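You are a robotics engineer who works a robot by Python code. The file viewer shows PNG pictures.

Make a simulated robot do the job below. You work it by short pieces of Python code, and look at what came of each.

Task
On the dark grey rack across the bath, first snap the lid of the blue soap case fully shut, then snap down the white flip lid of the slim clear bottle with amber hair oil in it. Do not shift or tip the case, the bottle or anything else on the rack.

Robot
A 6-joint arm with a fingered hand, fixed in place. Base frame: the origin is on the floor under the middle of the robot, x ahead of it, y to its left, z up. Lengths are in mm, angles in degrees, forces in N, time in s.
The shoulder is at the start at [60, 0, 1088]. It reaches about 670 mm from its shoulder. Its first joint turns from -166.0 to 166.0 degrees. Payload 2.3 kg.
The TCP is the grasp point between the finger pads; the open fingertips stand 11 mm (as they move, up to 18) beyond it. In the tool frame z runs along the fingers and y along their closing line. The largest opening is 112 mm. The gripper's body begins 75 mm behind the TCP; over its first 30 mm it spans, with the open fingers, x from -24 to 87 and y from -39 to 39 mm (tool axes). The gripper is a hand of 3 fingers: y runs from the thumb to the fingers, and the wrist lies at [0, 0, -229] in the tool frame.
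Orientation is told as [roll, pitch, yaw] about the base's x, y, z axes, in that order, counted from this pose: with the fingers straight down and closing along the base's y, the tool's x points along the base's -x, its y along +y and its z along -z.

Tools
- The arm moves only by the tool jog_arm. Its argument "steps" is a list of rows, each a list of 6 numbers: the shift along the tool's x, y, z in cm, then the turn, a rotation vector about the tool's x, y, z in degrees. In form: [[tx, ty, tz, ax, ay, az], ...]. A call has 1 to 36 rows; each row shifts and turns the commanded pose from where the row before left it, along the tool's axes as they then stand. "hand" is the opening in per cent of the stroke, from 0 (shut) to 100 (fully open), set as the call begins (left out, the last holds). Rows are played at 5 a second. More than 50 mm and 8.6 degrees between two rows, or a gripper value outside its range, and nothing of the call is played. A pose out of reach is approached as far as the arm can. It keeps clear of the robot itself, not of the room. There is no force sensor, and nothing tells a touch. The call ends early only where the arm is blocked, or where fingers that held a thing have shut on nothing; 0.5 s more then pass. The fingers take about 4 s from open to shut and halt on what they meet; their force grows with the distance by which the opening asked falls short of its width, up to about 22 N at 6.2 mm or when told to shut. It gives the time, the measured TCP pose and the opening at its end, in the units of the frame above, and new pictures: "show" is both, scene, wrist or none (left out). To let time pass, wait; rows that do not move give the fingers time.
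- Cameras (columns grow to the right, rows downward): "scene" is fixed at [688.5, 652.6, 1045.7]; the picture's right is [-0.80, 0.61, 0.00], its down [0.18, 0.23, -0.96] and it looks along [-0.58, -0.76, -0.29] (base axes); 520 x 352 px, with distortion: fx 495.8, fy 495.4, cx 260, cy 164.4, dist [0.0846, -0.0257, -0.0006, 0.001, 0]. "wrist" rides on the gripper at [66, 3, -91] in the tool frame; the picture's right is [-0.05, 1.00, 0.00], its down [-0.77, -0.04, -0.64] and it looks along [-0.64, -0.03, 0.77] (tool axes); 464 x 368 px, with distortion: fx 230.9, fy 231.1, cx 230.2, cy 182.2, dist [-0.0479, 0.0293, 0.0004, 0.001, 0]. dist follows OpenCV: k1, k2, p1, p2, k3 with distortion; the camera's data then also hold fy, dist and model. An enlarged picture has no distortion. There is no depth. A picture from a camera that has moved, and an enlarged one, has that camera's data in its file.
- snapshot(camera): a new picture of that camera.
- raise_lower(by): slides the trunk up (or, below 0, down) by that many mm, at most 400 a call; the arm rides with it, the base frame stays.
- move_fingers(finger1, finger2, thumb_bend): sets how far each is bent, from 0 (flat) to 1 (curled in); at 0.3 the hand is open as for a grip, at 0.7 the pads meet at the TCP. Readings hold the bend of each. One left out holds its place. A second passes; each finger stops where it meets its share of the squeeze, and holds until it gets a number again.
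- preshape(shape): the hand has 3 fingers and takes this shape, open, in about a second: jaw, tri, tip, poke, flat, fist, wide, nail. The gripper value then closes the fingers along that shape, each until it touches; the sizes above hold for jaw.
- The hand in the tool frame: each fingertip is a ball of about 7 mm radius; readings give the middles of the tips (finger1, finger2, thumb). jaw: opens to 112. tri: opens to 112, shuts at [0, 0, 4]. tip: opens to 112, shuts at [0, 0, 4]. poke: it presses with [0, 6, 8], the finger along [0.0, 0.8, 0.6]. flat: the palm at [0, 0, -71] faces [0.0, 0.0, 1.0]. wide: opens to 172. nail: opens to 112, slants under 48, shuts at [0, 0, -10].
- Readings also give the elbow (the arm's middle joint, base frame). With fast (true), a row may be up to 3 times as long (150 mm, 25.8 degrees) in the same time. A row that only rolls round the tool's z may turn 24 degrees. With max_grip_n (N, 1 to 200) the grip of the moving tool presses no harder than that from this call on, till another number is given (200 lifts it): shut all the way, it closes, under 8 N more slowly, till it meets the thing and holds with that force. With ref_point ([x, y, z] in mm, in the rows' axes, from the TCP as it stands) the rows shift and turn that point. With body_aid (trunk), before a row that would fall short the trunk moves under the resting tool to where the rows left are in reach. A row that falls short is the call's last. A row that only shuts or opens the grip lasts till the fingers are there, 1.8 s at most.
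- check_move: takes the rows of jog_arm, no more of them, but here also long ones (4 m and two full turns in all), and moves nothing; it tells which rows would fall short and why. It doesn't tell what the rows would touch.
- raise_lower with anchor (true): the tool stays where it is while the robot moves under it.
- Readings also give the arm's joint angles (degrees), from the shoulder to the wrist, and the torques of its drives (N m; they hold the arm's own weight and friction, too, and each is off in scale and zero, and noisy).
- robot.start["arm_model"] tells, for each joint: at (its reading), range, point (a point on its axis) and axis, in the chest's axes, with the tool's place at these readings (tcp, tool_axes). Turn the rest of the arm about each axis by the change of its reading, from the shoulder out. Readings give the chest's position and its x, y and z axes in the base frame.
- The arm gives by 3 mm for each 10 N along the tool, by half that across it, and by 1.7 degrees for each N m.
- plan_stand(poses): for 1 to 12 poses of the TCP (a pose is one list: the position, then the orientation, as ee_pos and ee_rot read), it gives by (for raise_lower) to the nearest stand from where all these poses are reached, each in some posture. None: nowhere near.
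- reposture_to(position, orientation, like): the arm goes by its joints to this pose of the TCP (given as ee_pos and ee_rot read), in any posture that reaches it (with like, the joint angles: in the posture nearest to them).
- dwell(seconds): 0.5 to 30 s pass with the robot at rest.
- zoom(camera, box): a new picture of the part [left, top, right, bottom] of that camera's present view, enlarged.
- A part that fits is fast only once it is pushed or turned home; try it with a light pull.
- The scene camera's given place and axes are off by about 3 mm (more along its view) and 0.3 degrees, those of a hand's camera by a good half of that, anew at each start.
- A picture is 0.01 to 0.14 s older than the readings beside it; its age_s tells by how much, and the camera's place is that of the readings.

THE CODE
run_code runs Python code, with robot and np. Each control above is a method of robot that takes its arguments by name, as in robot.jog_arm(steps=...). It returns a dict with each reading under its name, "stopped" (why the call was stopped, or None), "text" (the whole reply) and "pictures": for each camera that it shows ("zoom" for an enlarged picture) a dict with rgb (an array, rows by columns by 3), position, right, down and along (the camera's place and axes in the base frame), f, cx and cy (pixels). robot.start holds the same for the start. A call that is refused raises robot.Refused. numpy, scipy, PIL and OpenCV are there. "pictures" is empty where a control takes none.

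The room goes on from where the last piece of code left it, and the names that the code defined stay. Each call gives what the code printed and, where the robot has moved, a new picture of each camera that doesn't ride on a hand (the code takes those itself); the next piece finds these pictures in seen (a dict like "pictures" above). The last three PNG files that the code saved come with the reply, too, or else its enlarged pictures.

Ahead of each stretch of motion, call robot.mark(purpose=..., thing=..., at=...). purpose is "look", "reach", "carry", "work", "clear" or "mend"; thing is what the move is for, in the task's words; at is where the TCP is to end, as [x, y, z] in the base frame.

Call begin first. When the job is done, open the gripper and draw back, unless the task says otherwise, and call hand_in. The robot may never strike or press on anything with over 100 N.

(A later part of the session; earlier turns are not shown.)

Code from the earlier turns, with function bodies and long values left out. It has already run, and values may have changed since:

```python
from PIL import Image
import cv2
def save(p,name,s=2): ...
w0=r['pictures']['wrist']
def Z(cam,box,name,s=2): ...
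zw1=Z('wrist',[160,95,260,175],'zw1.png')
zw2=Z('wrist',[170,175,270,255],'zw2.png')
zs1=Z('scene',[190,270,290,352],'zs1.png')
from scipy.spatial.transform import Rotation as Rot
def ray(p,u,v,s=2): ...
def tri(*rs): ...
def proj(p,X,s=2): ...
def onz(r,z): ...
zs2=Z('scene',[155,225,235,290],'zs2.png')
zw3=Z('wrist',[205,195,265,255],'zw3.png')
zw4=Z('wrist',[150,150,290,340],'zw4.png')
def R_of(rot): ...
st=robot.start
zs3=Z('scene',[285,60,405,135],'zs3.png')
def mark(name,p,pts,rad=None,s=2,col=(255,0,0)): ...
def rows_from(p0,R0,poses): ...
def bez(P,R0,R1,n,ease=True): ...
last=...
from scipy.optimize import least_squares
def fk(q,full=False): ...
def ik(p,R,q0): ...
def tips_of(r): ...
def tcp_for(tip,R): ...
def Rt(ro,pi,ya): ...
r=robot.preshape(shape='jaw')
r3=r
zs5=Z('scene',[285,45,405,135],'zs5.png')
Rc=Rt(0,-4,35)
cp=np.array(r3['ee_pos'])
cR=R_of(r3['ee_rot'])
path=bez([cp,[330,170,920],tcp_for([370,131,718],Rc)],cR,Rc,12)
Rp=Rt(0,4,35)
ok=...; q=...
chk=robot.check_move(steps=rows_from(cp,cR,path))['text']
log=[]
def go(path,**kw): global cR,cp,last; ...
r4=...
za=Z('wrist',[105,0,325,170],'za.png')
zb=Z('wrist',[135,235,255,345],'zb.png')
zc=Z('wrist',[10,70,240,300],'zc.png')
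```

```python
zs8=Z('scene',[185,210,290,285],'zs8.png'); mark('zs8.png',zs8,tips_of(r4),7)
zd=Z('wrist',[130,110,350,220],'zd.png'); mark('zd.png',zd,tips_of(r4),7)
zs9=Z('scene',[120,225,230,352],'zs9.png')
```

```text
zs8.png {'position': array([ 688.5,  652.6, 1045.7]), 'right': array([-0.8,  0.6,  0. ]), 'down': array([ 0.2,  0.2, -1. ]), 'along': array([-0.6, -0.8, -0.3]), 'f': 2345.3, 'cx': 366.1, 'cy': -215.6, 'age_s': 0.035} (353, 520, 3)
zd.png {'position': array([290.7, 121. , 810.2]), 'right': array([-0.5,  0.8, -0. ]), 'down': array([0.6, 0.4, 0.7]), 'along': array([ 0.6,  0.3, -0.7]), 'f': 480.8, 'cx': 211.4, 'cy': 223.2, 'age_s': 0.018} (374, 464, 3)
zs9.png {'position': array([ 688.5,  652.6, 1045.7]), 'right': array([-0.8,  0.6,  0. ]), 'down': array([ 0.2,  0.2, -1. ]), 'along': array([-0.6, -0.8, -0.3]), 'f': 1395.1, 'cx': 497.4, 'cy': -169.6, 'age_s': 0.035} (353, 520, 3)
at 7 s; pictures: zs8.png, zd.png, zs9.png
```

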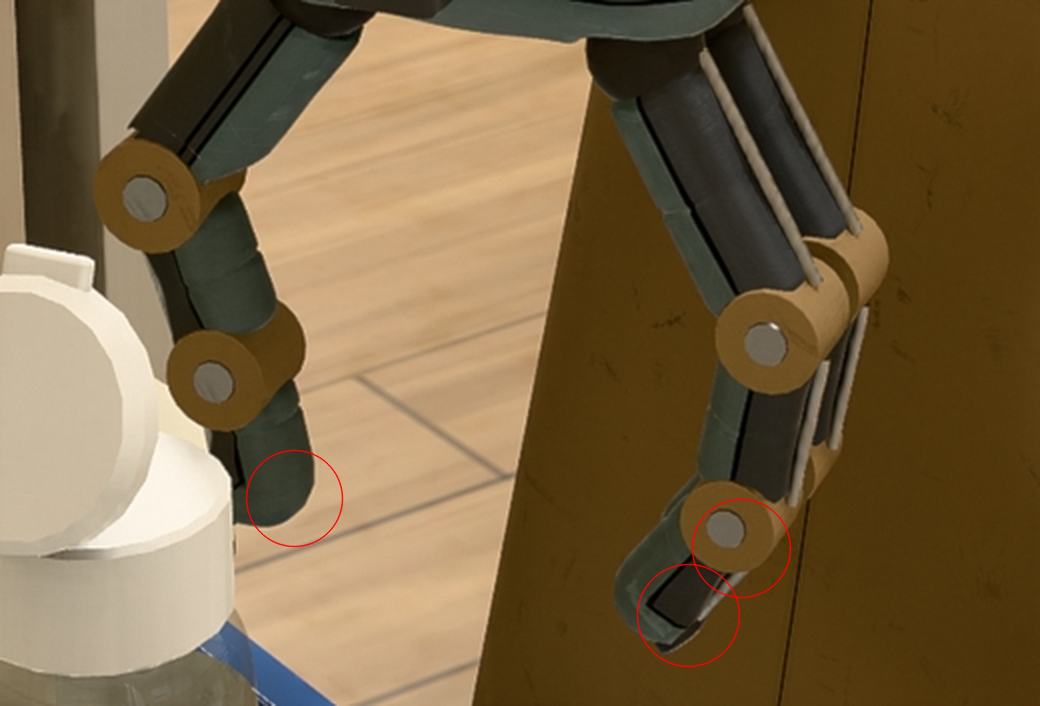

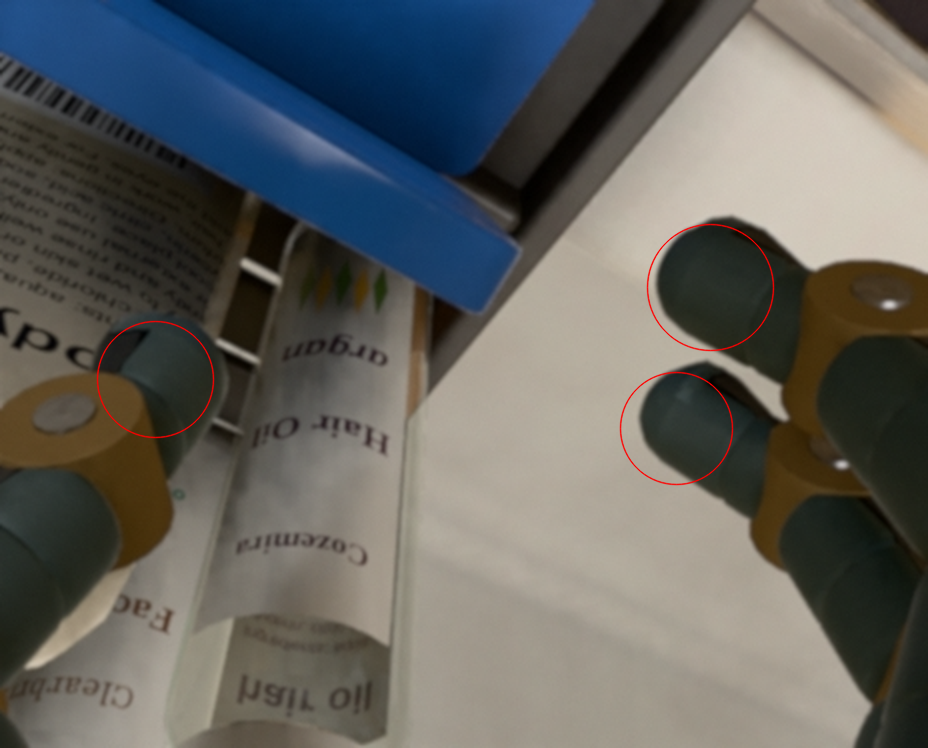

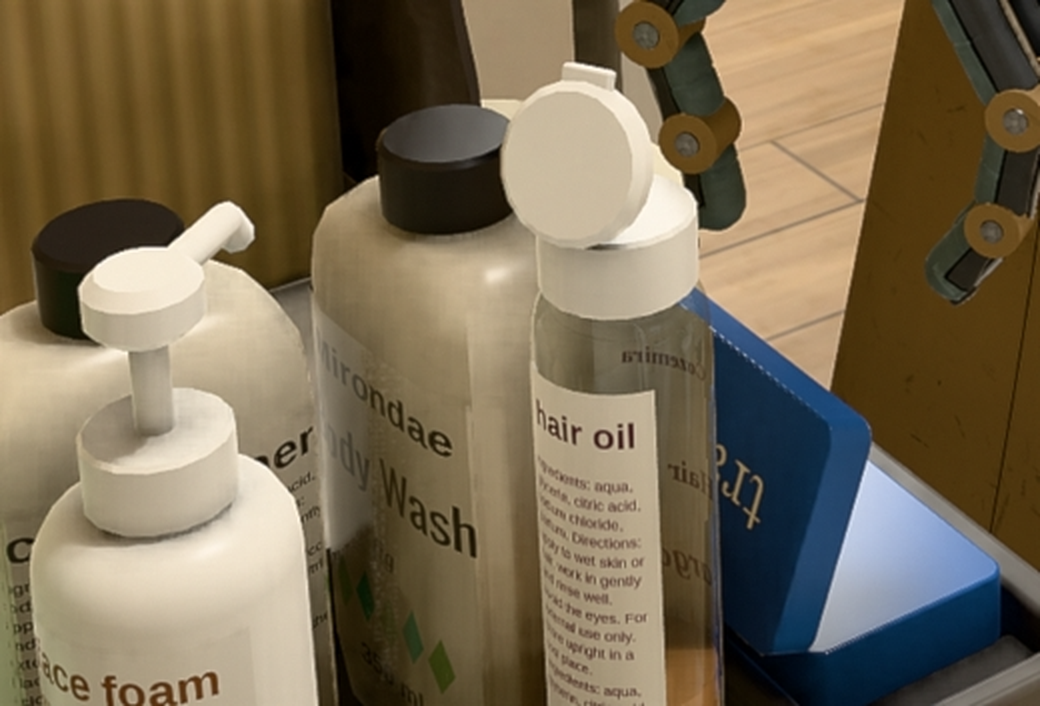

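```python
poses={'st':st,'r4':r4}
# (picture, pose key or None for scene, u, v)
S=None
feat={
'orifice':[(zw3,'st',426,288),(zb,'r4',446,376)],
'collar':[(zw3,'st',427,277),(zs2,S,493,400),(zb,'r4',449,360)],
'lid_in+':[(zw1,'st',657,591),(zs1,S,498,272),(za,'r4',622,588)],
'lid_out+':[(zw1,'st',657,650),(zs1,S,438,272),(za,'r4',581,650)],
'base_near+':[(zw1,'st',648,272),(zs1,S,700,490),(za,'r4',737,268)],
'base_far+':[(zw1,'st',660,514),(zs1,S,415,622),(za,'r4',570,513)],
'lid_in-':[(zw1,'st',205,602),(za,'r4',92,270)],
'lid_out-':[(zw1,'st',213,666),(za,'r4',60,358)],
'base_far-':[(zw1,'st',255,528),(za,'r4',177,268)],
'rail':[(zw1,'st',747,180),(zs1,S,851,578),(za,'r4',872,250)],
'cap2':[(zw2,'st',213,620),(zs9,S,108,232),(zc,'r4',168,677)],
'cap1':[(zw2,'st',204,394),(zs2,S,168,257)],
'tab+':[(zw3,'st',507,520),(zs2,S,487,137)],
'tab-':[(zw3,'st',427,552),(zs2,S,395,120)],
'bw_w':[(zw2,'st',183,107),(zc,'r4',372,252)],
'bw_y':[(zw2,'st',240,97),(zc,'r4',432,270)],
'bw_h':[(zw2,'st',79,119),(zc,'r4',260,211)],
'C':[(zw2,'st',568,137),(zc,'r4',716,449),(zs1,S,238,185)],
'a':[(zw2,'st',487,172),(zc,'r4',628,443),(zs1,S,120,163)],
'l':[(zb,'r4',614,72),(zs1,S,130,266)],
'h':[(zb,'r4',412,57),(zs9,S,536,398)],
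'pump':[(zw4,'st',501,420),(zs9,S,143,277)],
}
tipobs=[(zs3,S,'st',0,797,505),(zs3,S,'st',1,708,524),(zs3,S,'st',2,173,386),(zs8,S,'r4',2,269,481),(zs8,S,'r4',1,661,600),
(zd,'r4','r4',2,167,372),(zd,'r4','r4',0,718,283),(zd,'r4','r4',1,692,418),(w0,'st','st',2,216,339),(w0,'st','st',0,735,283),(w0,'st','st',1,711,349)]
def rv(x): return Rot.from_rotvec(np.radians(x)).as_matrix()
def corr(p,key,cal):
    p=dict(p)
    if key is None:
        D=rv(cal['scene'][3:]); p['position']=p['position']+cal['scene'][:3]
    else:
        r=poses[key]; Rm=R_of(r['ee_rot']); e=cal.get(key,np.zeros(6)); E=rv(e[3:]); c=np.array(r['ee_pos'])
        D=E@Rm@rv(cal['wrist'][3:])@Rm.T
        p['position']=c+e[:3]+E@(p['position']+Rm@cal['wrist'][:3]-c)
    for k in('right','down','along'): p[k]=D@p[k]
    return p
def tipsc(key,cal):
    r=poses[key]; e=cal.get(key,np.zeros(6))
    return np.array(r['fingertips'])@(rv(e[3:])@R_of(r['ee_rot'])).T+np.array(r['ee_pos'])+e[:3]
def bundle():
    keys=['scene','wrist']+list(poses); sig=np.concatenate([[3,3,3,.3,.3,.3],[1.7,1.7,1.7,.18,.18,.18]]+[[.7,.7,.7,.12,.12,.12]]*len(poses))
    names=list(feat); X0=np.array([tri(*[ray(p,u,v) for p,k,u,v in feat[n]])[0] for n in names])
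    def un(x): return {k:x[6*i:6*i+6] for i,k in enumerate(keys)},x[6*len(keys):].reshape(-1,3)
    def f(x):
        cal,X=un(x); res=[x[:len(sig)]/sig]
        for n,Xi in zip(names,X):
            for p,k,u,v in feat[n]:
                o,d=ray(corr(p,k,cal),u,v); res.append(np.cross(Xi-o,d)/0.5)
        for p,k,kk,i,u,v in tipobs:
            o,d=ray(corr(p,k,cal),u,v); res.append(np.cross(tipsc(kk,cal)[i]-o,d)/0.7)
        return np.concatenate(res)
    s=least_squares(f,np.r_[np.zeros(len(sig)),X0.ravel()],loss='soft_l1',f_scale=2)
    cal,X=un(s.x)
    for k in cal: print(k,np.round(cal[k],2).tolist())
    P={}
    for n,Xi in zip(names,X):
        P[n]=Xi; print(n,Xi,tri(*[ray(corr(p,k,cal),u,v) for p,k,u,v in feat[n]])[1])
    return cal,P
cal,P=bundle()
print(tipsc('r4',cal))
```

```text
scene [-1.72, 1.59, -2.41, 0.13, 0.18, -0.04]
wrist [-1.17, -1.3, 0.18, 0.09, -0.17, 0.07]
st [0.14, -0.03, 0.12, -0.01, -0.01, 0.08]
r4 [-0.05, -0.06, 0.0, 0.03, -0.05, -0.12]
orifice [421.3 172.6 756. ] [0.2, 0.2]
collar [421.5 172.7 754.3] [0.2, 0.2, 0.2]
lid_in+ [356.1 172.9 674.9] [0.5, 0.3, 0.5]
lid_out+ [367.1 172.6 679. ] [0.4, 0.1, 0.4]
base_near+ [317.  172.9 619.9] [0.6, 0.1, 0.5]
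base_far+ [372.8 173.4 620.2] [0.2, 0.1, 0.2]
lid_in- [355.4  86.7 674.1] [0.0, 0.0]
lid_out- [364.2  88.1 682.9] [0.0, 0.0]
base_far- [369.1  87.2 625.8] [0.3, 0.3]
rail [302.8 194.1 609.8] [0.6, 0.3, 0.5]
cap2 [505.2  91.8 740.2] [0.2, 0.2, 0.2]
cap1 [427.3 103.1 746.1] [0.3, 0.3]
tab+ [426.1 182.1 791.1] [0.3, 0.3]
tab- [431.9 172.  791.1] [0.1, 0.1]
bw_w [398.   96.9 698.2] [0.3, 0.3]
bw_y [402.6 106.5 690.8] [0.4, 0.4]
bw_h [400.5  76.8 697.8] [0.8, 0.8]
C [401.5 172.4 706.6] [0.2, 0.2, 0.2]
a [411.3 156.  705.7] [0.4, 0.4, 0.2]
l [430.7 191.7 714. ] [0.3, 0.3]
h [442.1 170.9 714. ] [0.2, 0.2]
pump [522.3 162.8 767. ] [0.1, 0.1]
[[325.3 177.  718.2]
 [342.9 187.9 718.4]
 [370.3 129.5 720.6]]
at 7 s; pictures: none, as the robot has not moved
```

```python
def draw(name,p,key,curves,out=None,s=2):
    im=np.array(Image.fromarray(p['rgb']).resize((p['rgb'].shape[1]*s,p['rgb'].shape[0]*s),Image.LANCZOS))
    pc=corr(p,key,cal)
    for c,col in curves:
        uv=proj(pc,np.array(c),s)
        cv2.polylines(im,[np.round(uv*16).astype(np.int32)],False,col,1,cv2.LINE_AA,4)
    Image.fromarray(im).save(name)
def rrect(L,W,r):
    pts=[]
    for cx,cy,a0 in [(L-r,W/2-r,0),(r,W/2-r,90),(r,-W/2+r,180),(L-r,-W/2+r,270)]:
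        for a in np.radians(np.linspace(a0,a0+90,6)): pts.append((cx+r*np.cos(a),cy+r*np.sin(a)))
    return np.array(pts+pts[:1])
def lidpt(H,az,th,s,w,n):
    u=np.array([np.cos(np.radians(az)),np.sin(np.radians(az)),0]); v=np.array([-u[1],u[0],0]); z=np.array([0,0,1.])
    t=np.radians(th); a=-u*np.cos(t)+z*np.sin(t); nn=u*np.sin(t)+z*np.cos(t)
    return np.array(H)+np.multiply.outer(s,a)+np.multiply.outer(w,v)+np.multiply.outer(n,nn)
def case_curves(H,az,th,L=60,W=90,T=12):
    rr=rrect(L,W,6)
    return [(lidpt(H,az,0,rr[:,0],rr[:,1],0),(255,255,0)),(lidpt(H,az,th,rr[:,0],rr[:,1],0),(255,0,0)),(lidpt(H,az,th,rr[:,0],rr[:,1],T),(0,255,0))]
Hc=np.array([374.3,130,620]);azc=-1.0
cv_=case_curves(Hc,azc,71.5)
draw('o1.png',za,'r4',cv_);draw('o2.png',zs1,S,cv_);draw('o3.png',zw1,'st',cv_)
```

```text
at 7 s; pictures: o1.png, o2.png, o3.png
```

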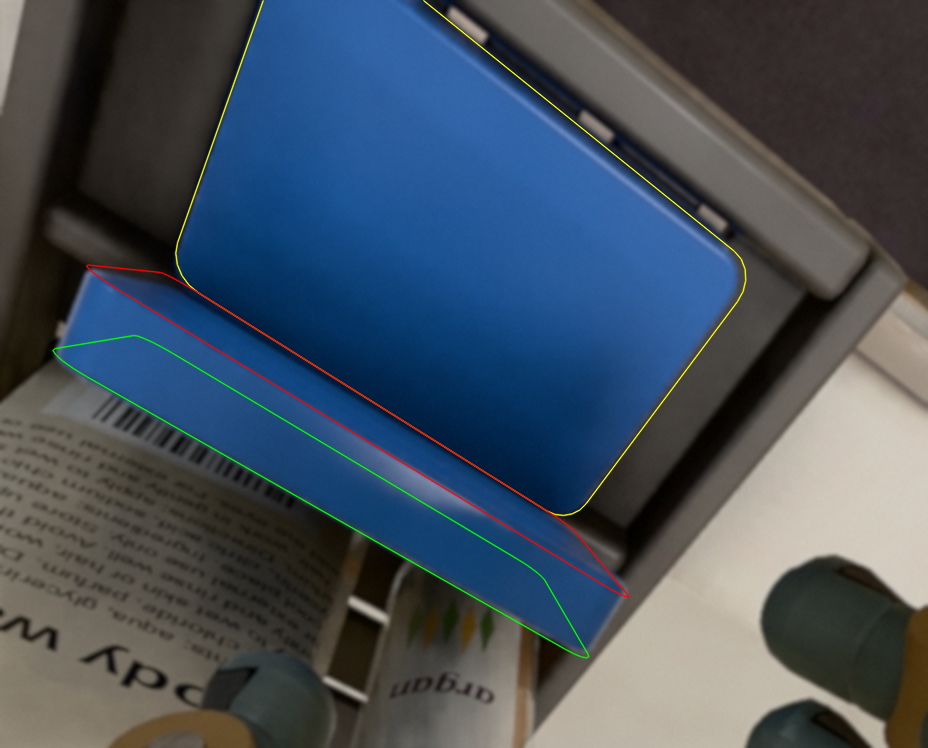

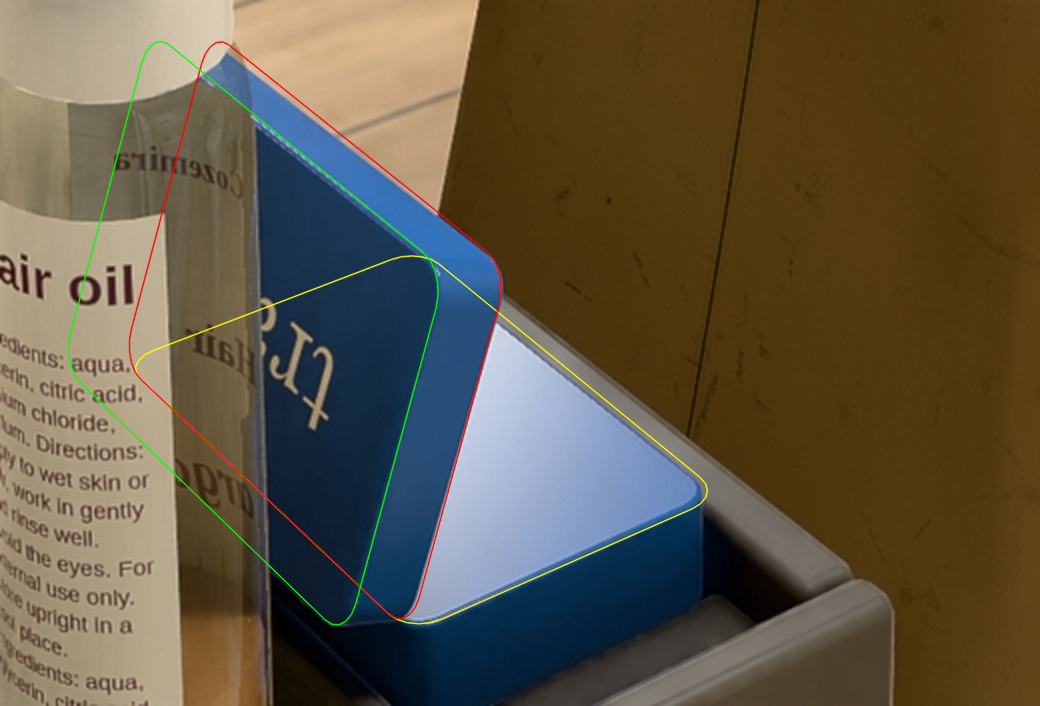

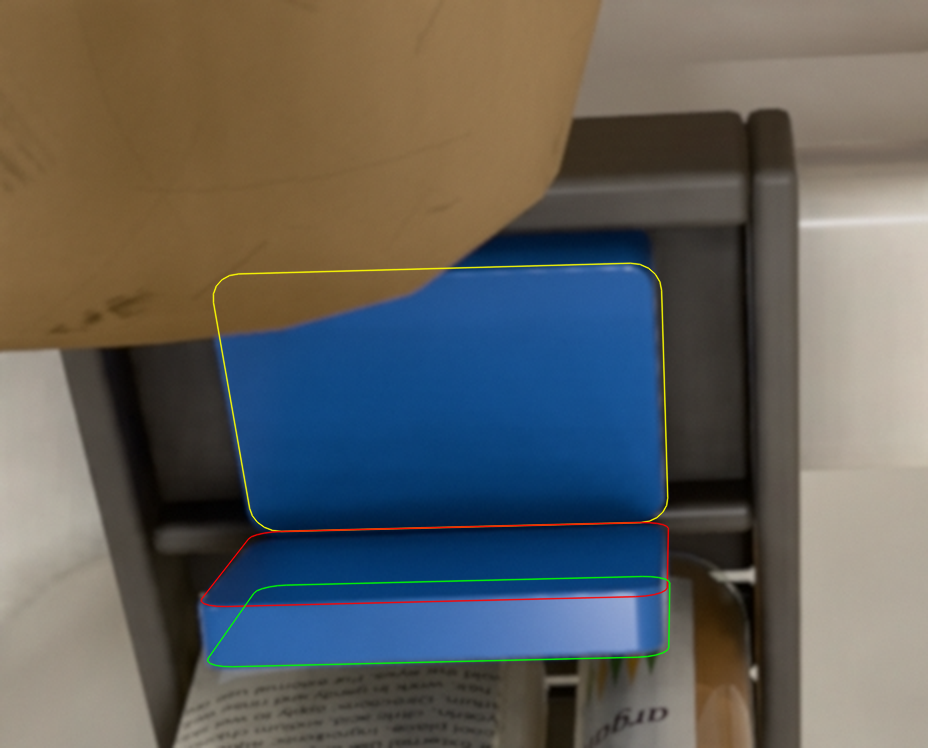

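```python
R4=R_of(r4['ee_rot']);p4=np.array(r4['ee_pos'])
def intool(r,xt):
    o,d=r;o=R4.T@(o-p4);d=R4.T@d;return o+d*(xt-o[0])/d[0]
print(intool(ray(corr(zs8,S,cal),144,199),-10.5),intool(ray(corr(zs8,S,cal),213,382),-10.5))
print(intool(ray(corr(zc,'r4',cal),308,494),10.5),intool(ray(corr(zc,'r4',cal),489,339),10.5))
Hc=np.array([374.3,129.5,620]);azc=-1.3
TH=np.array([0.2,-33.0,3.8])
cp,cR=p4.copy(),R4
def case_pose(th,s=None,n=19):
    f=np.clip(th/71.5,0,1); R=Rt(-2*f,3-9*f,35)
    if s is None: s=46.5+7*f
    return tcp_for(lidpt(Hc,azc,th,s,3,n),R),R
ph,Rh=case_pose(73.5)
path=bez([cp,ph+[0.5,0,22],ph],cR,Rh,5)+[case_pose(t) for t in np.linspace(73.5,8,17)[1:]]
q=np.array(r4['joint angles'])
ang=np.radians(np.arange(0,360,20))
kn=np.array([[x,-46+8.5*np.cos(a),-39+8.5*np.sin(a)] for a in ang for x in(-11,11)])
for p,R in path:
    q,e,sv=ik(p,R,q); K=kn@R.T+p; print(p+R@TH,q[4:],round(sv,2),'knuckle',K[K[:,0].argmax()],'box',p+R@[-49,-9,-85],'palm',p+R@[-24,-35,-73],'f2',p+R@[-10,31,4])
print(robot.check_move(steps=rows_from(cp,cR,path))['text'])
```

```text
[-10.5 -48.2 -41.2] [-10.5 -37.  -15.5]
[ 10.5 -47.6 -41.7] [ 10.5 -36.5 -16.9]
[372.7 130.8 713.9] [-12.4  17.5 -92. ] 0.54 knuckle [391.2 119.7 758.1] box [393.1 178.9 804.2] palm [388.4 143.2 791.9] f2 [344.5 189.1 711.6]
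[375.  131.6 703.8] [-15.3  17.2 -88.7] 0.52 knuckle [393.1 120.8 748.3] box [394.6 180.4 793.8] palm [389.9 144.7 781.9] f2 [346.8 189.9 700.7]
[376.7 132.1 692.8] [-18.7  16.9 -84.8] 0.49 knuckle [394.3 121.8 737.6] box [395.4 181.8 782.6] palm [390.8 145.9 770.9] f2 [348.6 190.4 688.9]
[377.4 132.4 683.1] [-21.9  16.6 -81. ] 0.46 knuckle [394.5 122.4 728.2] box [395.2 182.8 772.7] palm [390.7 146.9 761.2] f2 [349.3 190.6 678.5]
[377.4 132.4 676.7] [-24.3  16.3 -78.2] 0.44 knuckle [394.3 123.1 718.9] box [394.7 183.4 766.1] palm [390.3 147.3 754.8] f2 [349.4 190.7 671.5]
[373.4 132.5 676.6] [-24.2  15.7 -77.7] 0.42 knuckle [390.5 122.8 721.7] box [391.1 183.4 765.9] palm [386.6 147.4 754.6] f2 [345.4 190.8 671.6]
[369.5 132.6 676. ] [-22.8  15.4 -78.7] 0.43 knuckle [387.  122.8 720.9] box [388.  183.3 765.3] palm [383.5 147.3 754. ] f2 [341.5 190.8 671.4]
[365.7 132.7 675.2] [-21.4  15.2 -79.9] 0.43 knuckle [383.6 122.8 719.9] box [385.  183.2 764.4] palm [380.4 147.2 753. ] f2 [337.7 190.9 670.9]
[362.1 132.8 674.1] [-19.9  15.  -81.1] 0.43 knuckle [380.4 122.8 718.6] box [382.1 183.1 763.2] palm [377.4 147.2 751.8] f2 [333.9 191.  670.2]
[358.5 132.9 672.7] [-18.3  14.8 -82.5] 0.44 knuckle [377.2 122.8 717.1] box [379.3 183.  761.8] palm [374.5 147.1 750.4] f2 [330.3 191.1 669.2]
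[355.  132.9 671.2] [-16.7  14.6 -83.9] 0.44 knuckle [374.1 122.8 715.3] box [376.7 182.9 760.1] palm [371.7 147.  748.7] f2 [326.8 191.2 668. ]
[351.7 133.  669.4] [-15.   14.6 -85.4] 0.45 knuckle [371.2 122.8 713.3] box [374.1 182.8 758.2] palm [369.1 146.9 746.8] f2 [323.4 191.3 666.6]
[348.5 133.1 667.4] [-13.3  14.5 -87. ] 0.46 knuckle [368.4 122.8 711.1] box [371.8 182.7 756.1] palm [366.6 146.9 744.6] f2 [320.2 191.3 664.9]
[345.5 133.2 665.1] [-11.6  14.6 -88.7] 0.47 knuckle [365.8 122.7 708.7] box [369.6 182.6 753.8] palm [364.3 146.8 742.3] f2 [317.2 191.4 663.1]
[342.7 133.2 662.8] [ -9.9  14.6 -90.4] 0.48 knuckle [363.4 122.7 706.1] box [367.6 182.5 751.3] palm [362.2 146.7 739.7] f2 [314.4 191.5 661.1]
[340.1 133.3 660.2] [ -8.2  14.8 -92.2] 0.49 knuckle [361.2 122.7 703.4] box [365.7 182.4 748.6] palm [360.3 146.6 737. ] f2 [311.8 191.5 658.9]
[337.7 133.3 657.5] [ -6.5  15.  -94. ] 0.51 knuckle [359.1 122.7 700.4] box [364.1 182.3 745.7] palm [358.6 146.5 734.2] f2 [309.3 191.6 656.6]
[335.5 133.4 654.6] [ -4.9  15.4 -95.7] 0.52 knuckle [357.3 122.6 697.4] box [362.7 182.1 742.7] palm [357.1 146.4 731.1] f2 [307.1 191.7 654.1]
[333.5 133.4 651.7] [ -3.4  15.8 -97.4] 0.54 knuckle [355.7 122.6 694.2] box [361.5 182.  739.6] palm [355.8 146.3 728. ] f2 [305.1 191.7 651.5]
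[331.7 133.5 648.6] [ -2.   16.2 -99.1] 0.55 knuckle [354.3 122.5 690.9] box [360.5 181.9 736.4] palm [354.7 146.2 724.7] f2 [303.4 191.7 648.8]
[330.2 133.5 645.4] [  -0.8   16.8 -100.8] 0.57 knuckle [353.2 122.5 687.5] box [359.8 181.7 733. ] palm [353.8 146.  721.4] f2 [301.8 191.8 646. ]
every row is in reach
fingertips at the last pose, as now bent (base frame): [[284.0, 182.0, 648.0], [301.0, 193.0, 648.0], [329.0, 135.0, 648.0]]
at 7 s; pictures: scene
```

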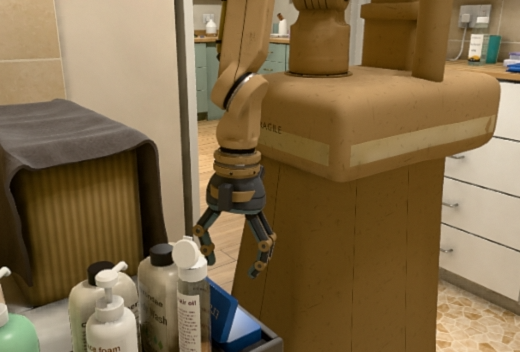

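```python
robot.mark(purpose='reach',thing='lid of the blue soap case',at=[float(v) for v in ph])
r5=go(path[:5],show='wrist'); poses['r5']=r5
w5=r5['pictures']['wrist']; save(w5,'w5.png')
zs10=Z('scene',[150,200,300,352],'zs10.png')
```

```text
time_s: 8.6
ee_pos: [359.3, 160.2, 678.2]
ee_rot: [-5.1, -3.8, 35.1]
gripper_width: 49.9
shape: jaw
bend: [0.52, 0.52, 0.52]
fingertips: [[10.6, 31.4, 3.8], [-10.1, 30.3, 4.7], [0.7, -33.3, 4.1]]
joint angles: [-31.4, 79.7, 0.0, 83.3, -24.5, 15.8, -77.7]
joint torques: [0.19, -6.42, 0.09, -1.09, -0.09, -0.03, 0.02]
elbow: [257.1, 122.0, 1096.2]
joints allow a turn about the tool's z of: [250.0, -100.0]
trunk travel left (down, up): [-443.0, 147.0]
chest position: [-0.3, 0.5, 1087.1]
chest axes: [[1.0, 0.0, 0.0003], [0.0, 1.0, -0.0019], [-0.0003, 0.0019, 1.0]]
stopped None | cmd [358.4 159.7 677.6] err [0.9 0.5 0.6] rot err [ 0. -0.  0.] tips [[333.2 179.7 670.9]
 [350.8 190.6 671.5]
 [378.1 132.4 677. ]]
zs10.png {'position': array([ 688.5,  652.6, 1045.7]), 'right': array([-0.8,  0.6,  0. ]), 'down': array([ 0.2,  0.2, -1. ]), 'along': array([-0.6, -0.8, -0.3]), 'f': 1165.3, 'cx': 341.8, 'cy': -83.5, 'age_s': 0.049} (353, 520, 3)
at 9 s; pictures: scene, w5.png, zs10.png
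```

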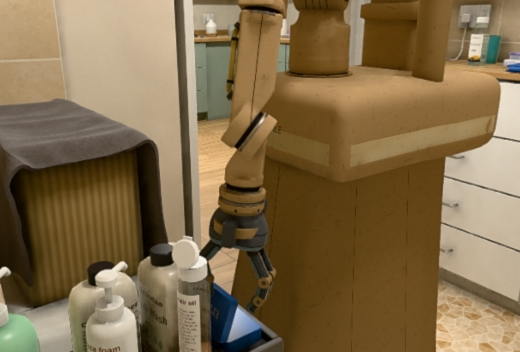

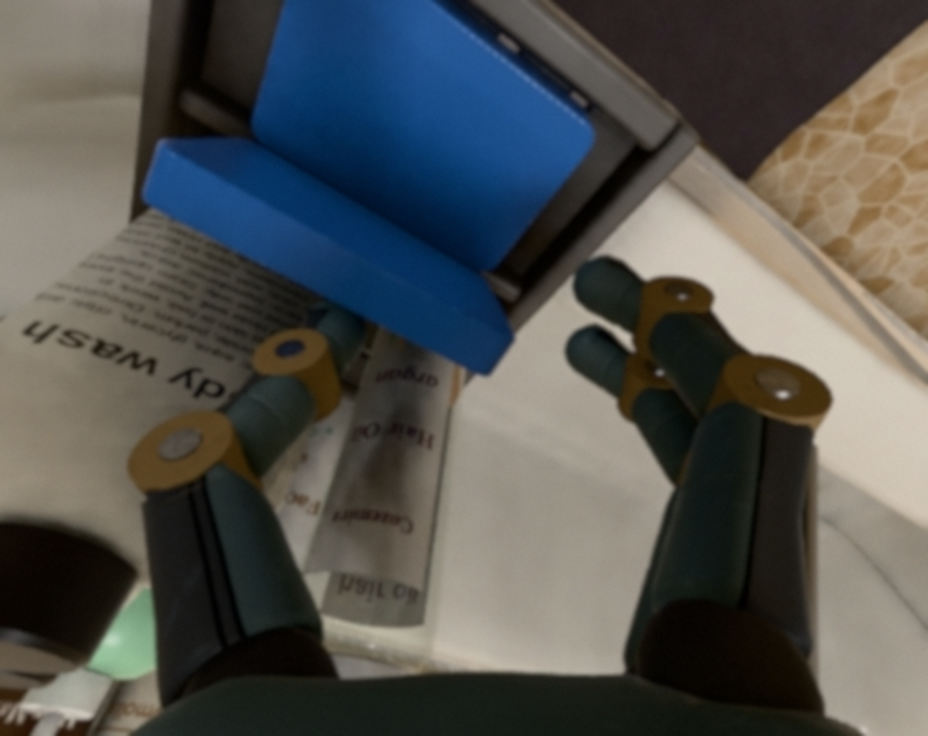

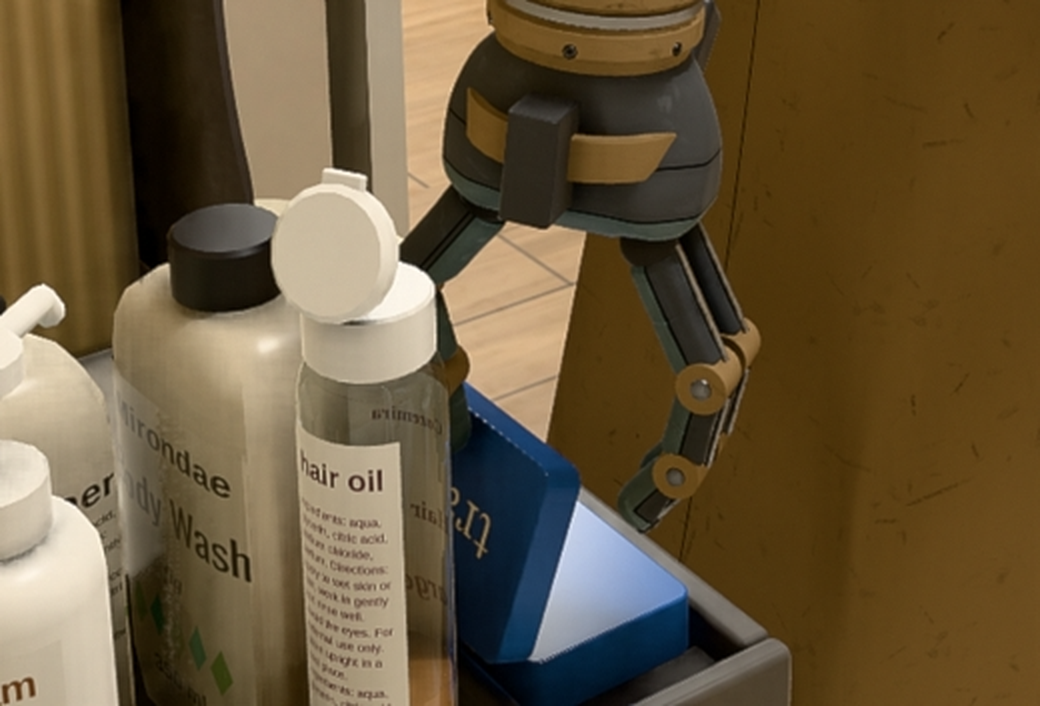

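```python
robot.mark(purpose='work',thing='lid of the blue soap case',at=[float(v) for v in case_pose(0)[0]])
r6=go(path[5:],show='wrist'); poses['r6']=r6
w6=r6['pictures']['wrist']
zs11=Z('scene',[190,270,290,352],'zs11.png')
ze=Z('wrist',[90,80,290,240],'ze.png')
cv_=case_curves(Hc,azc,8,L=59)
draw('o1.png',ze,'r6',cv_);draw('o2.png',zs11,S,cv_); save(zs11,'zs11.png')
```

```text
time_s: 12.3
ee_pos: [310.0, 161.9, 652.0]
ee_rot: [0.8, 1.4, 35.1]
gripper_width: 50.3
shape: jaw
bend: [0.52, 0.52, 0.52]
fingertips: [[10.6, 31.4, 3.8], [-10.1, 30.3, 4.7], [0.7, -33.3, 4.1]]
joint angles: [-31.9, 84.0, 0.0, 84.1, -0.1, 15.4, -100.6]
joint torques: [0.33, -5.21, 0.07, -0.83, 0.08, 0.06, -0.02]
elbow: [255.0, 121.9, 1082.0]
joints allow a turn about the tool's z of: [270.0, -70.0]
trunk travel left (down, up): [-443.0, 147.0]
chest position: [-0.4, 0.4, 1087.1]
chest axes: [[1.0, 0.0, 0.0003], [0.0, 1.0, -0.0018], [-0.0003, 0.0018, 1.0]]
stopped None | cmd [311.6 160.7 649.7] err [-1.6  1.2  2.3] rot err [ 0.1 -0.4  0.1] tips [[283.2 181.5 648.9]
 [300.7 192.5 647.5]
 [328.4 134.2 647.5]]
zs11.png {'position': array([ 688.5,  652.6, 1045.7]), 'right': array([-0.8,  0.6,  0. ]), 'down': array([ 0.2,  0.2, -1. ]), 'along': array([-0.6, -0.8, -0.3]), 'f': 2171.6, 'cx': 347.1, 'cy': -460.8, 'age_s': 0.043} (353, 520, 3)
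ze.png {'position': array([256.3, 125.5, 744.3]), 'right': array([-0.5,  0.8,  0. ]), 'down': array([0.7, 0.4, 0.6]), 'along': array([ 0.5,  0.3, -0.8]), 'f': 526.5, 'cx': 326.3, 'cy': 238.8, 'age_s': 0.026} (374, 464, 3)
at 12 s; pictures: scene, o1.png, o2.png, zs11.png
```

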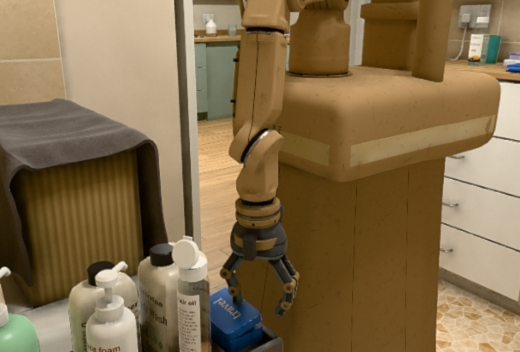

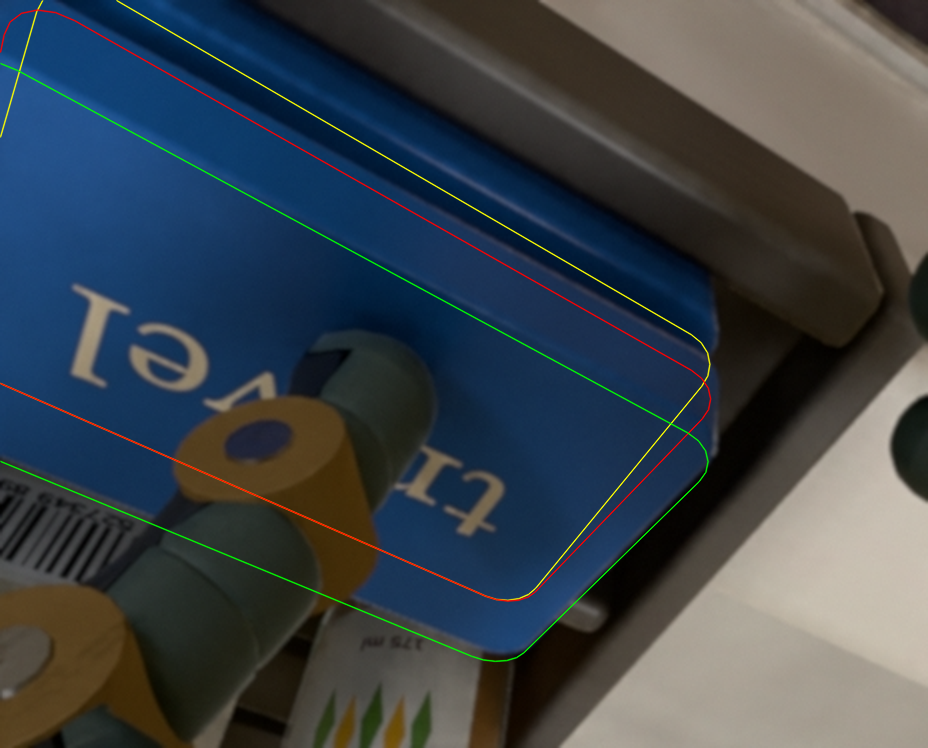

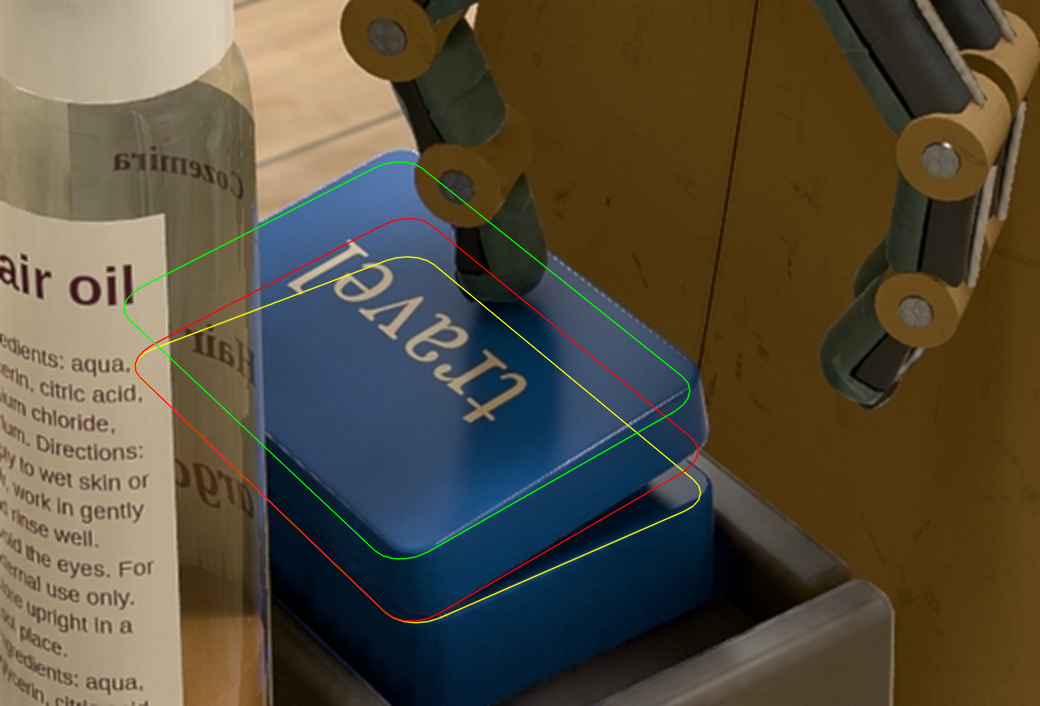

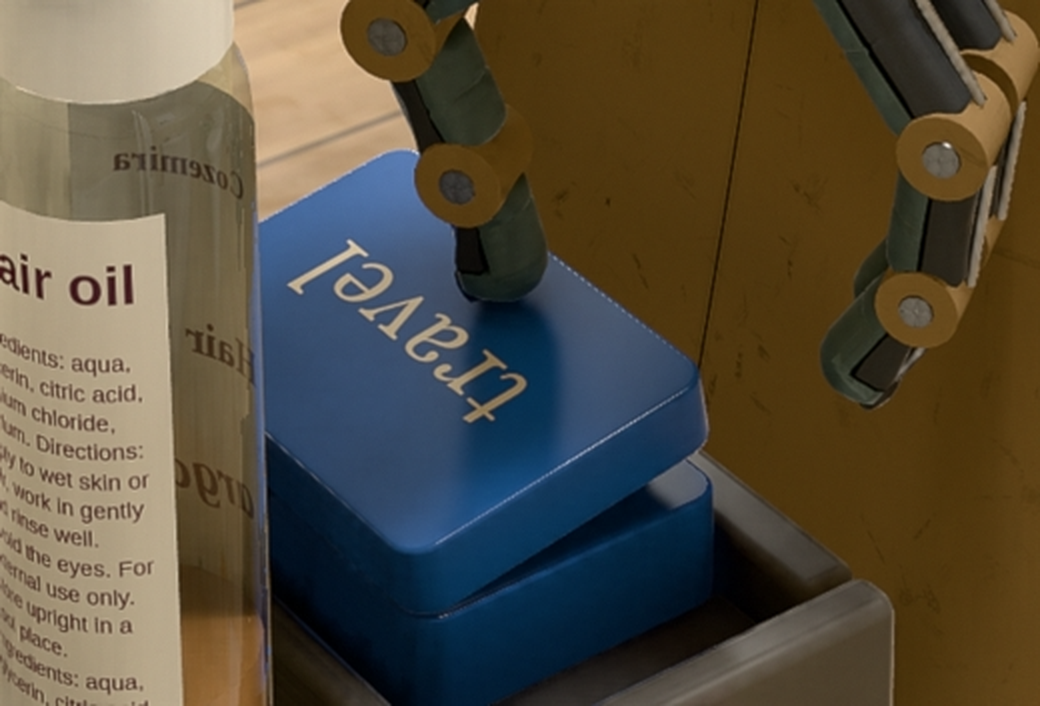

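```python
p0=cp.copy()
path=[(p0+np.array(d),cR) for d in [(-0.5,0,-2.5),(-1,0,-5),(-1.3,0,-7.5),(-1.5,0,-9.5),(-1.5,0,-11),(-1.5,0,-12)]]
robot.mark(purpose='work',thing='lid of the blue soap case',at=[float(v) for v in path[-1][0]])
r7=go(path,show='wrist'); poses['r7']=r7
zs12=Z('scene',[190,270,290,352],'zs12.png')
zf=Z('wrist',[90,80,290,240],'zf.png')
```

```text
time_s: 14.0
ee_pos: [308.7, 160.8, 643.1]
ee_rot: [0.3, 1.3, 34.9]
gripper_width: 50.4
shape: jaw
bend: [0.52, 0.52, 0.52]
fingertips: [[10.6, 31.4, 3.8], [-10.1, 30.3, 4.7], [0.7, -33.3, 4.1]]
joint angles: [-32.5, 86.2, 0.0, 82.2, -2.4, 14.8, -97.4]
joint torques: [-0.65, -3.18, 0.02, -0.2, 0.03, -0.09, -0.03]
elbow: [252.2, 123.4, 1072.4]
joints allow a turn about the tool's z of: [270.0, -70.0]
trunk travel left (down, up): [-443.0, 147.0]
chest position: [-2.2, 0.4, 1087.9]
chest axes: [[1.0, 0.0, 0.0013], [0.0, 1.0, -0.0014], [-0.0013, 0.0014, 1.0]]
stopped None | cmd [310.1 160.7 637.7] err [-1.4  0.1  5.4] rot err [-0.3 -0.8 -0.1] tips [[282.  180.5 639.7]
 [299.5 191.4 638.3]
 [327.1 133.1 638.8]]
zs12.png {'position': array([ 688.5,  652.6, 1045.7]), 'right': array([-0.8,  0.6,  0. ]), 'down': array([ 0.2,  0.2, -1. ]), 'along': array([-0.6, -0.8, -0.3]), 'f': 2171.6, 'cx': 347.1, 'cy': -460.8, 'age_s': 0.048} (353, 520, 3)
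zf.png {'position': array([254.2, 126.7, 735. ]), 'right': array([-0.5,  0.8,  0. ]), 'down': array([0.7, 0.4, 0.6]), 'along': array([ 0.5,  0.3, -0.8]), 'f': 526.5, 'cx': 326.3, 'cy': 238.8, 'age_s': 0.031} (374, 464, 3)
at 14 s; pictures: scene, zs12.png, zf.png
```

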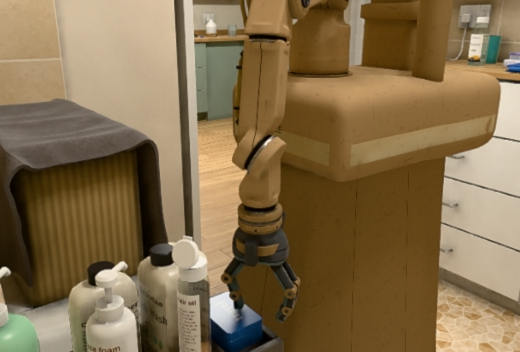

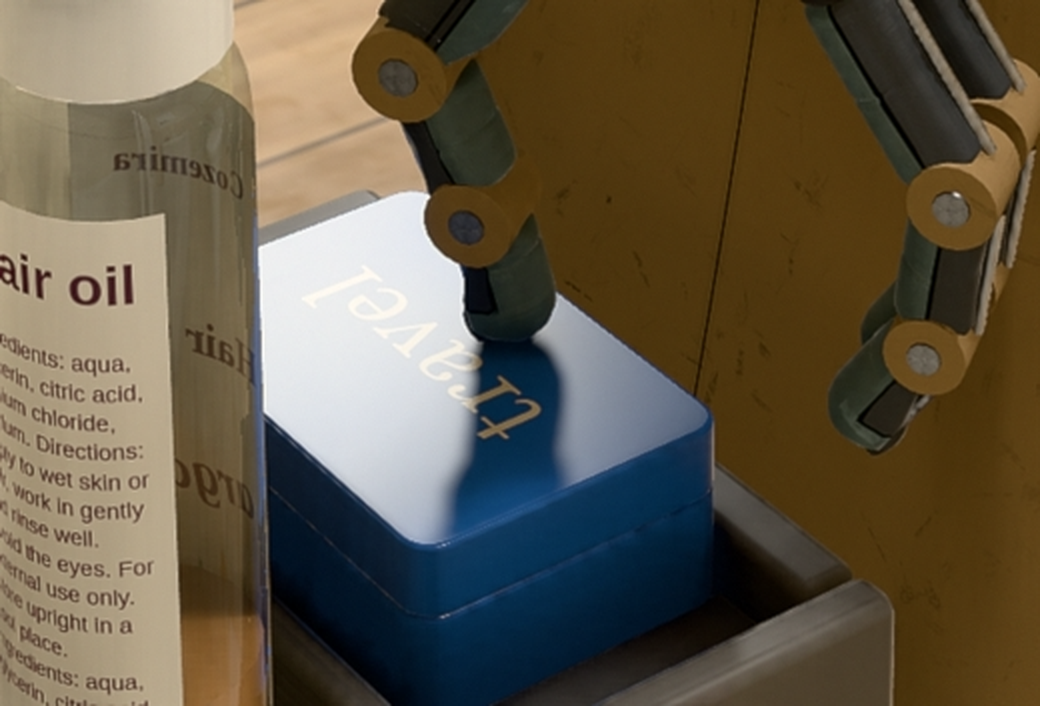

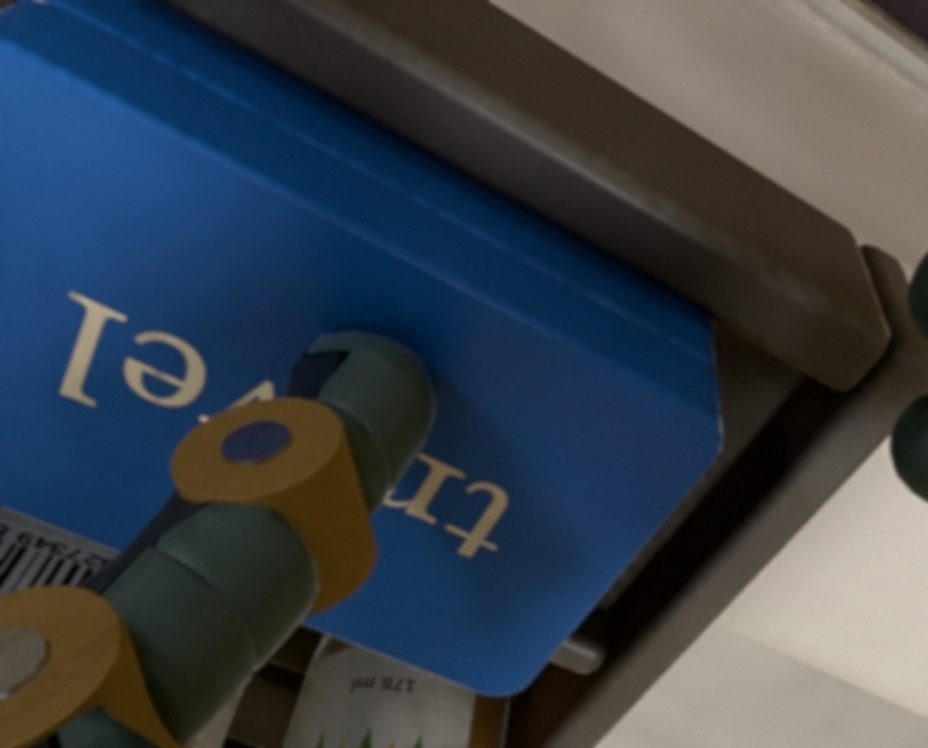

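```python
p0=cp.copy()
path=[(p0+np.array(d),cR) for d in [(0,0,5),(0,0,14),(1,1,30),(3,3,50),(5,5,66)]]
robot.mark(purpose='clear',thing='lid of the blue soap case',at=[float(v) for v in path[-1][0]])
r8=go(path,show='wrist'); poses['r8']=r8
zs13=Z('scene',[200,285,285,352],'zs13.png')
def bottle_curves(C,az,th,r=18.5,T=6.5,h=None):
    u=np.array([np.cos(np.radians(az)),np.sin(np.radians(az)),0]); H=np.array(C)+u*r
    a=np.radians(np.linspace(0,360,49)); s=r-r*np.cos(a); w=r*np.sin(a)
    return [(lidpt(H,az,0,s,w,0),(255,160,0)),(lidpt(H,az,th,s,w,0),(255,0,0)),(lidpt(H,az,th,s,w,T),(0,200,0))]
cv_=bottle_curves([421.5,172.7,754.3],30,78)
draw('o1.png',zs2,S,cv_);draw('o2.png',zw3,'st',cv_)
```

```text
time_s: 15.5
ee_pos: [315.3, 167.7, 703.9]
ee_rot: [0.9, 1.4, 35.0]
gripper_width: 49.9
shape: jaw
bend: [0.52, 0.52, 0.53]
fingertips: [[10.6, 31.4, 3.8], [-10.1, 30.3, 4.7], [-0.1, -33.2, 4.9]]
joint angles: [-32.5, 72.1, 0.0, 93.1, -1.6, 18.8, -100.3]
joint torques: [0.48, -5.71, -0.01, -1.36, 0.06, 0.16, -0.03]
elbow: [252.5, 123.6, 1127.6]
joints allow a turn about the tool's z of: [270.0, -70.0]
trunk travel left (down, up): [-443.0, 147.0]
chest position: [0.2, 1.8, 1087.4]
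chest axes: [[1.0, 0.0, 0.0003], [0.0, 1.0, -0.0019], [-0.0003, 0.0019, 1.0]]
stopped None | cmd [315.1 165.7 703.7] err [0.2 2.  0.2] rot err [ 0.2 -0.3 -0. ] tips [[288.5 187.3 700.9]
 [306.1 198.3 699.4]
 [334.3 140.6 698.5]]
zs13.png {'position': array([ 688.5,  652.6, 1045.7]), 'right': array([-0.8,  0.6,  0. ]), 'down': array([ 0.2,  0.2, -1. ]), 'along': array([-0.6, -0.8, -0.3]), 'f': 2661.6, 'cx': 353.5, 'cy': -644.5, 'age_s': 0.052} (353, 520, 3)
at 15 s; pictures: scene, zs13.png, o1.png, o2.png
```

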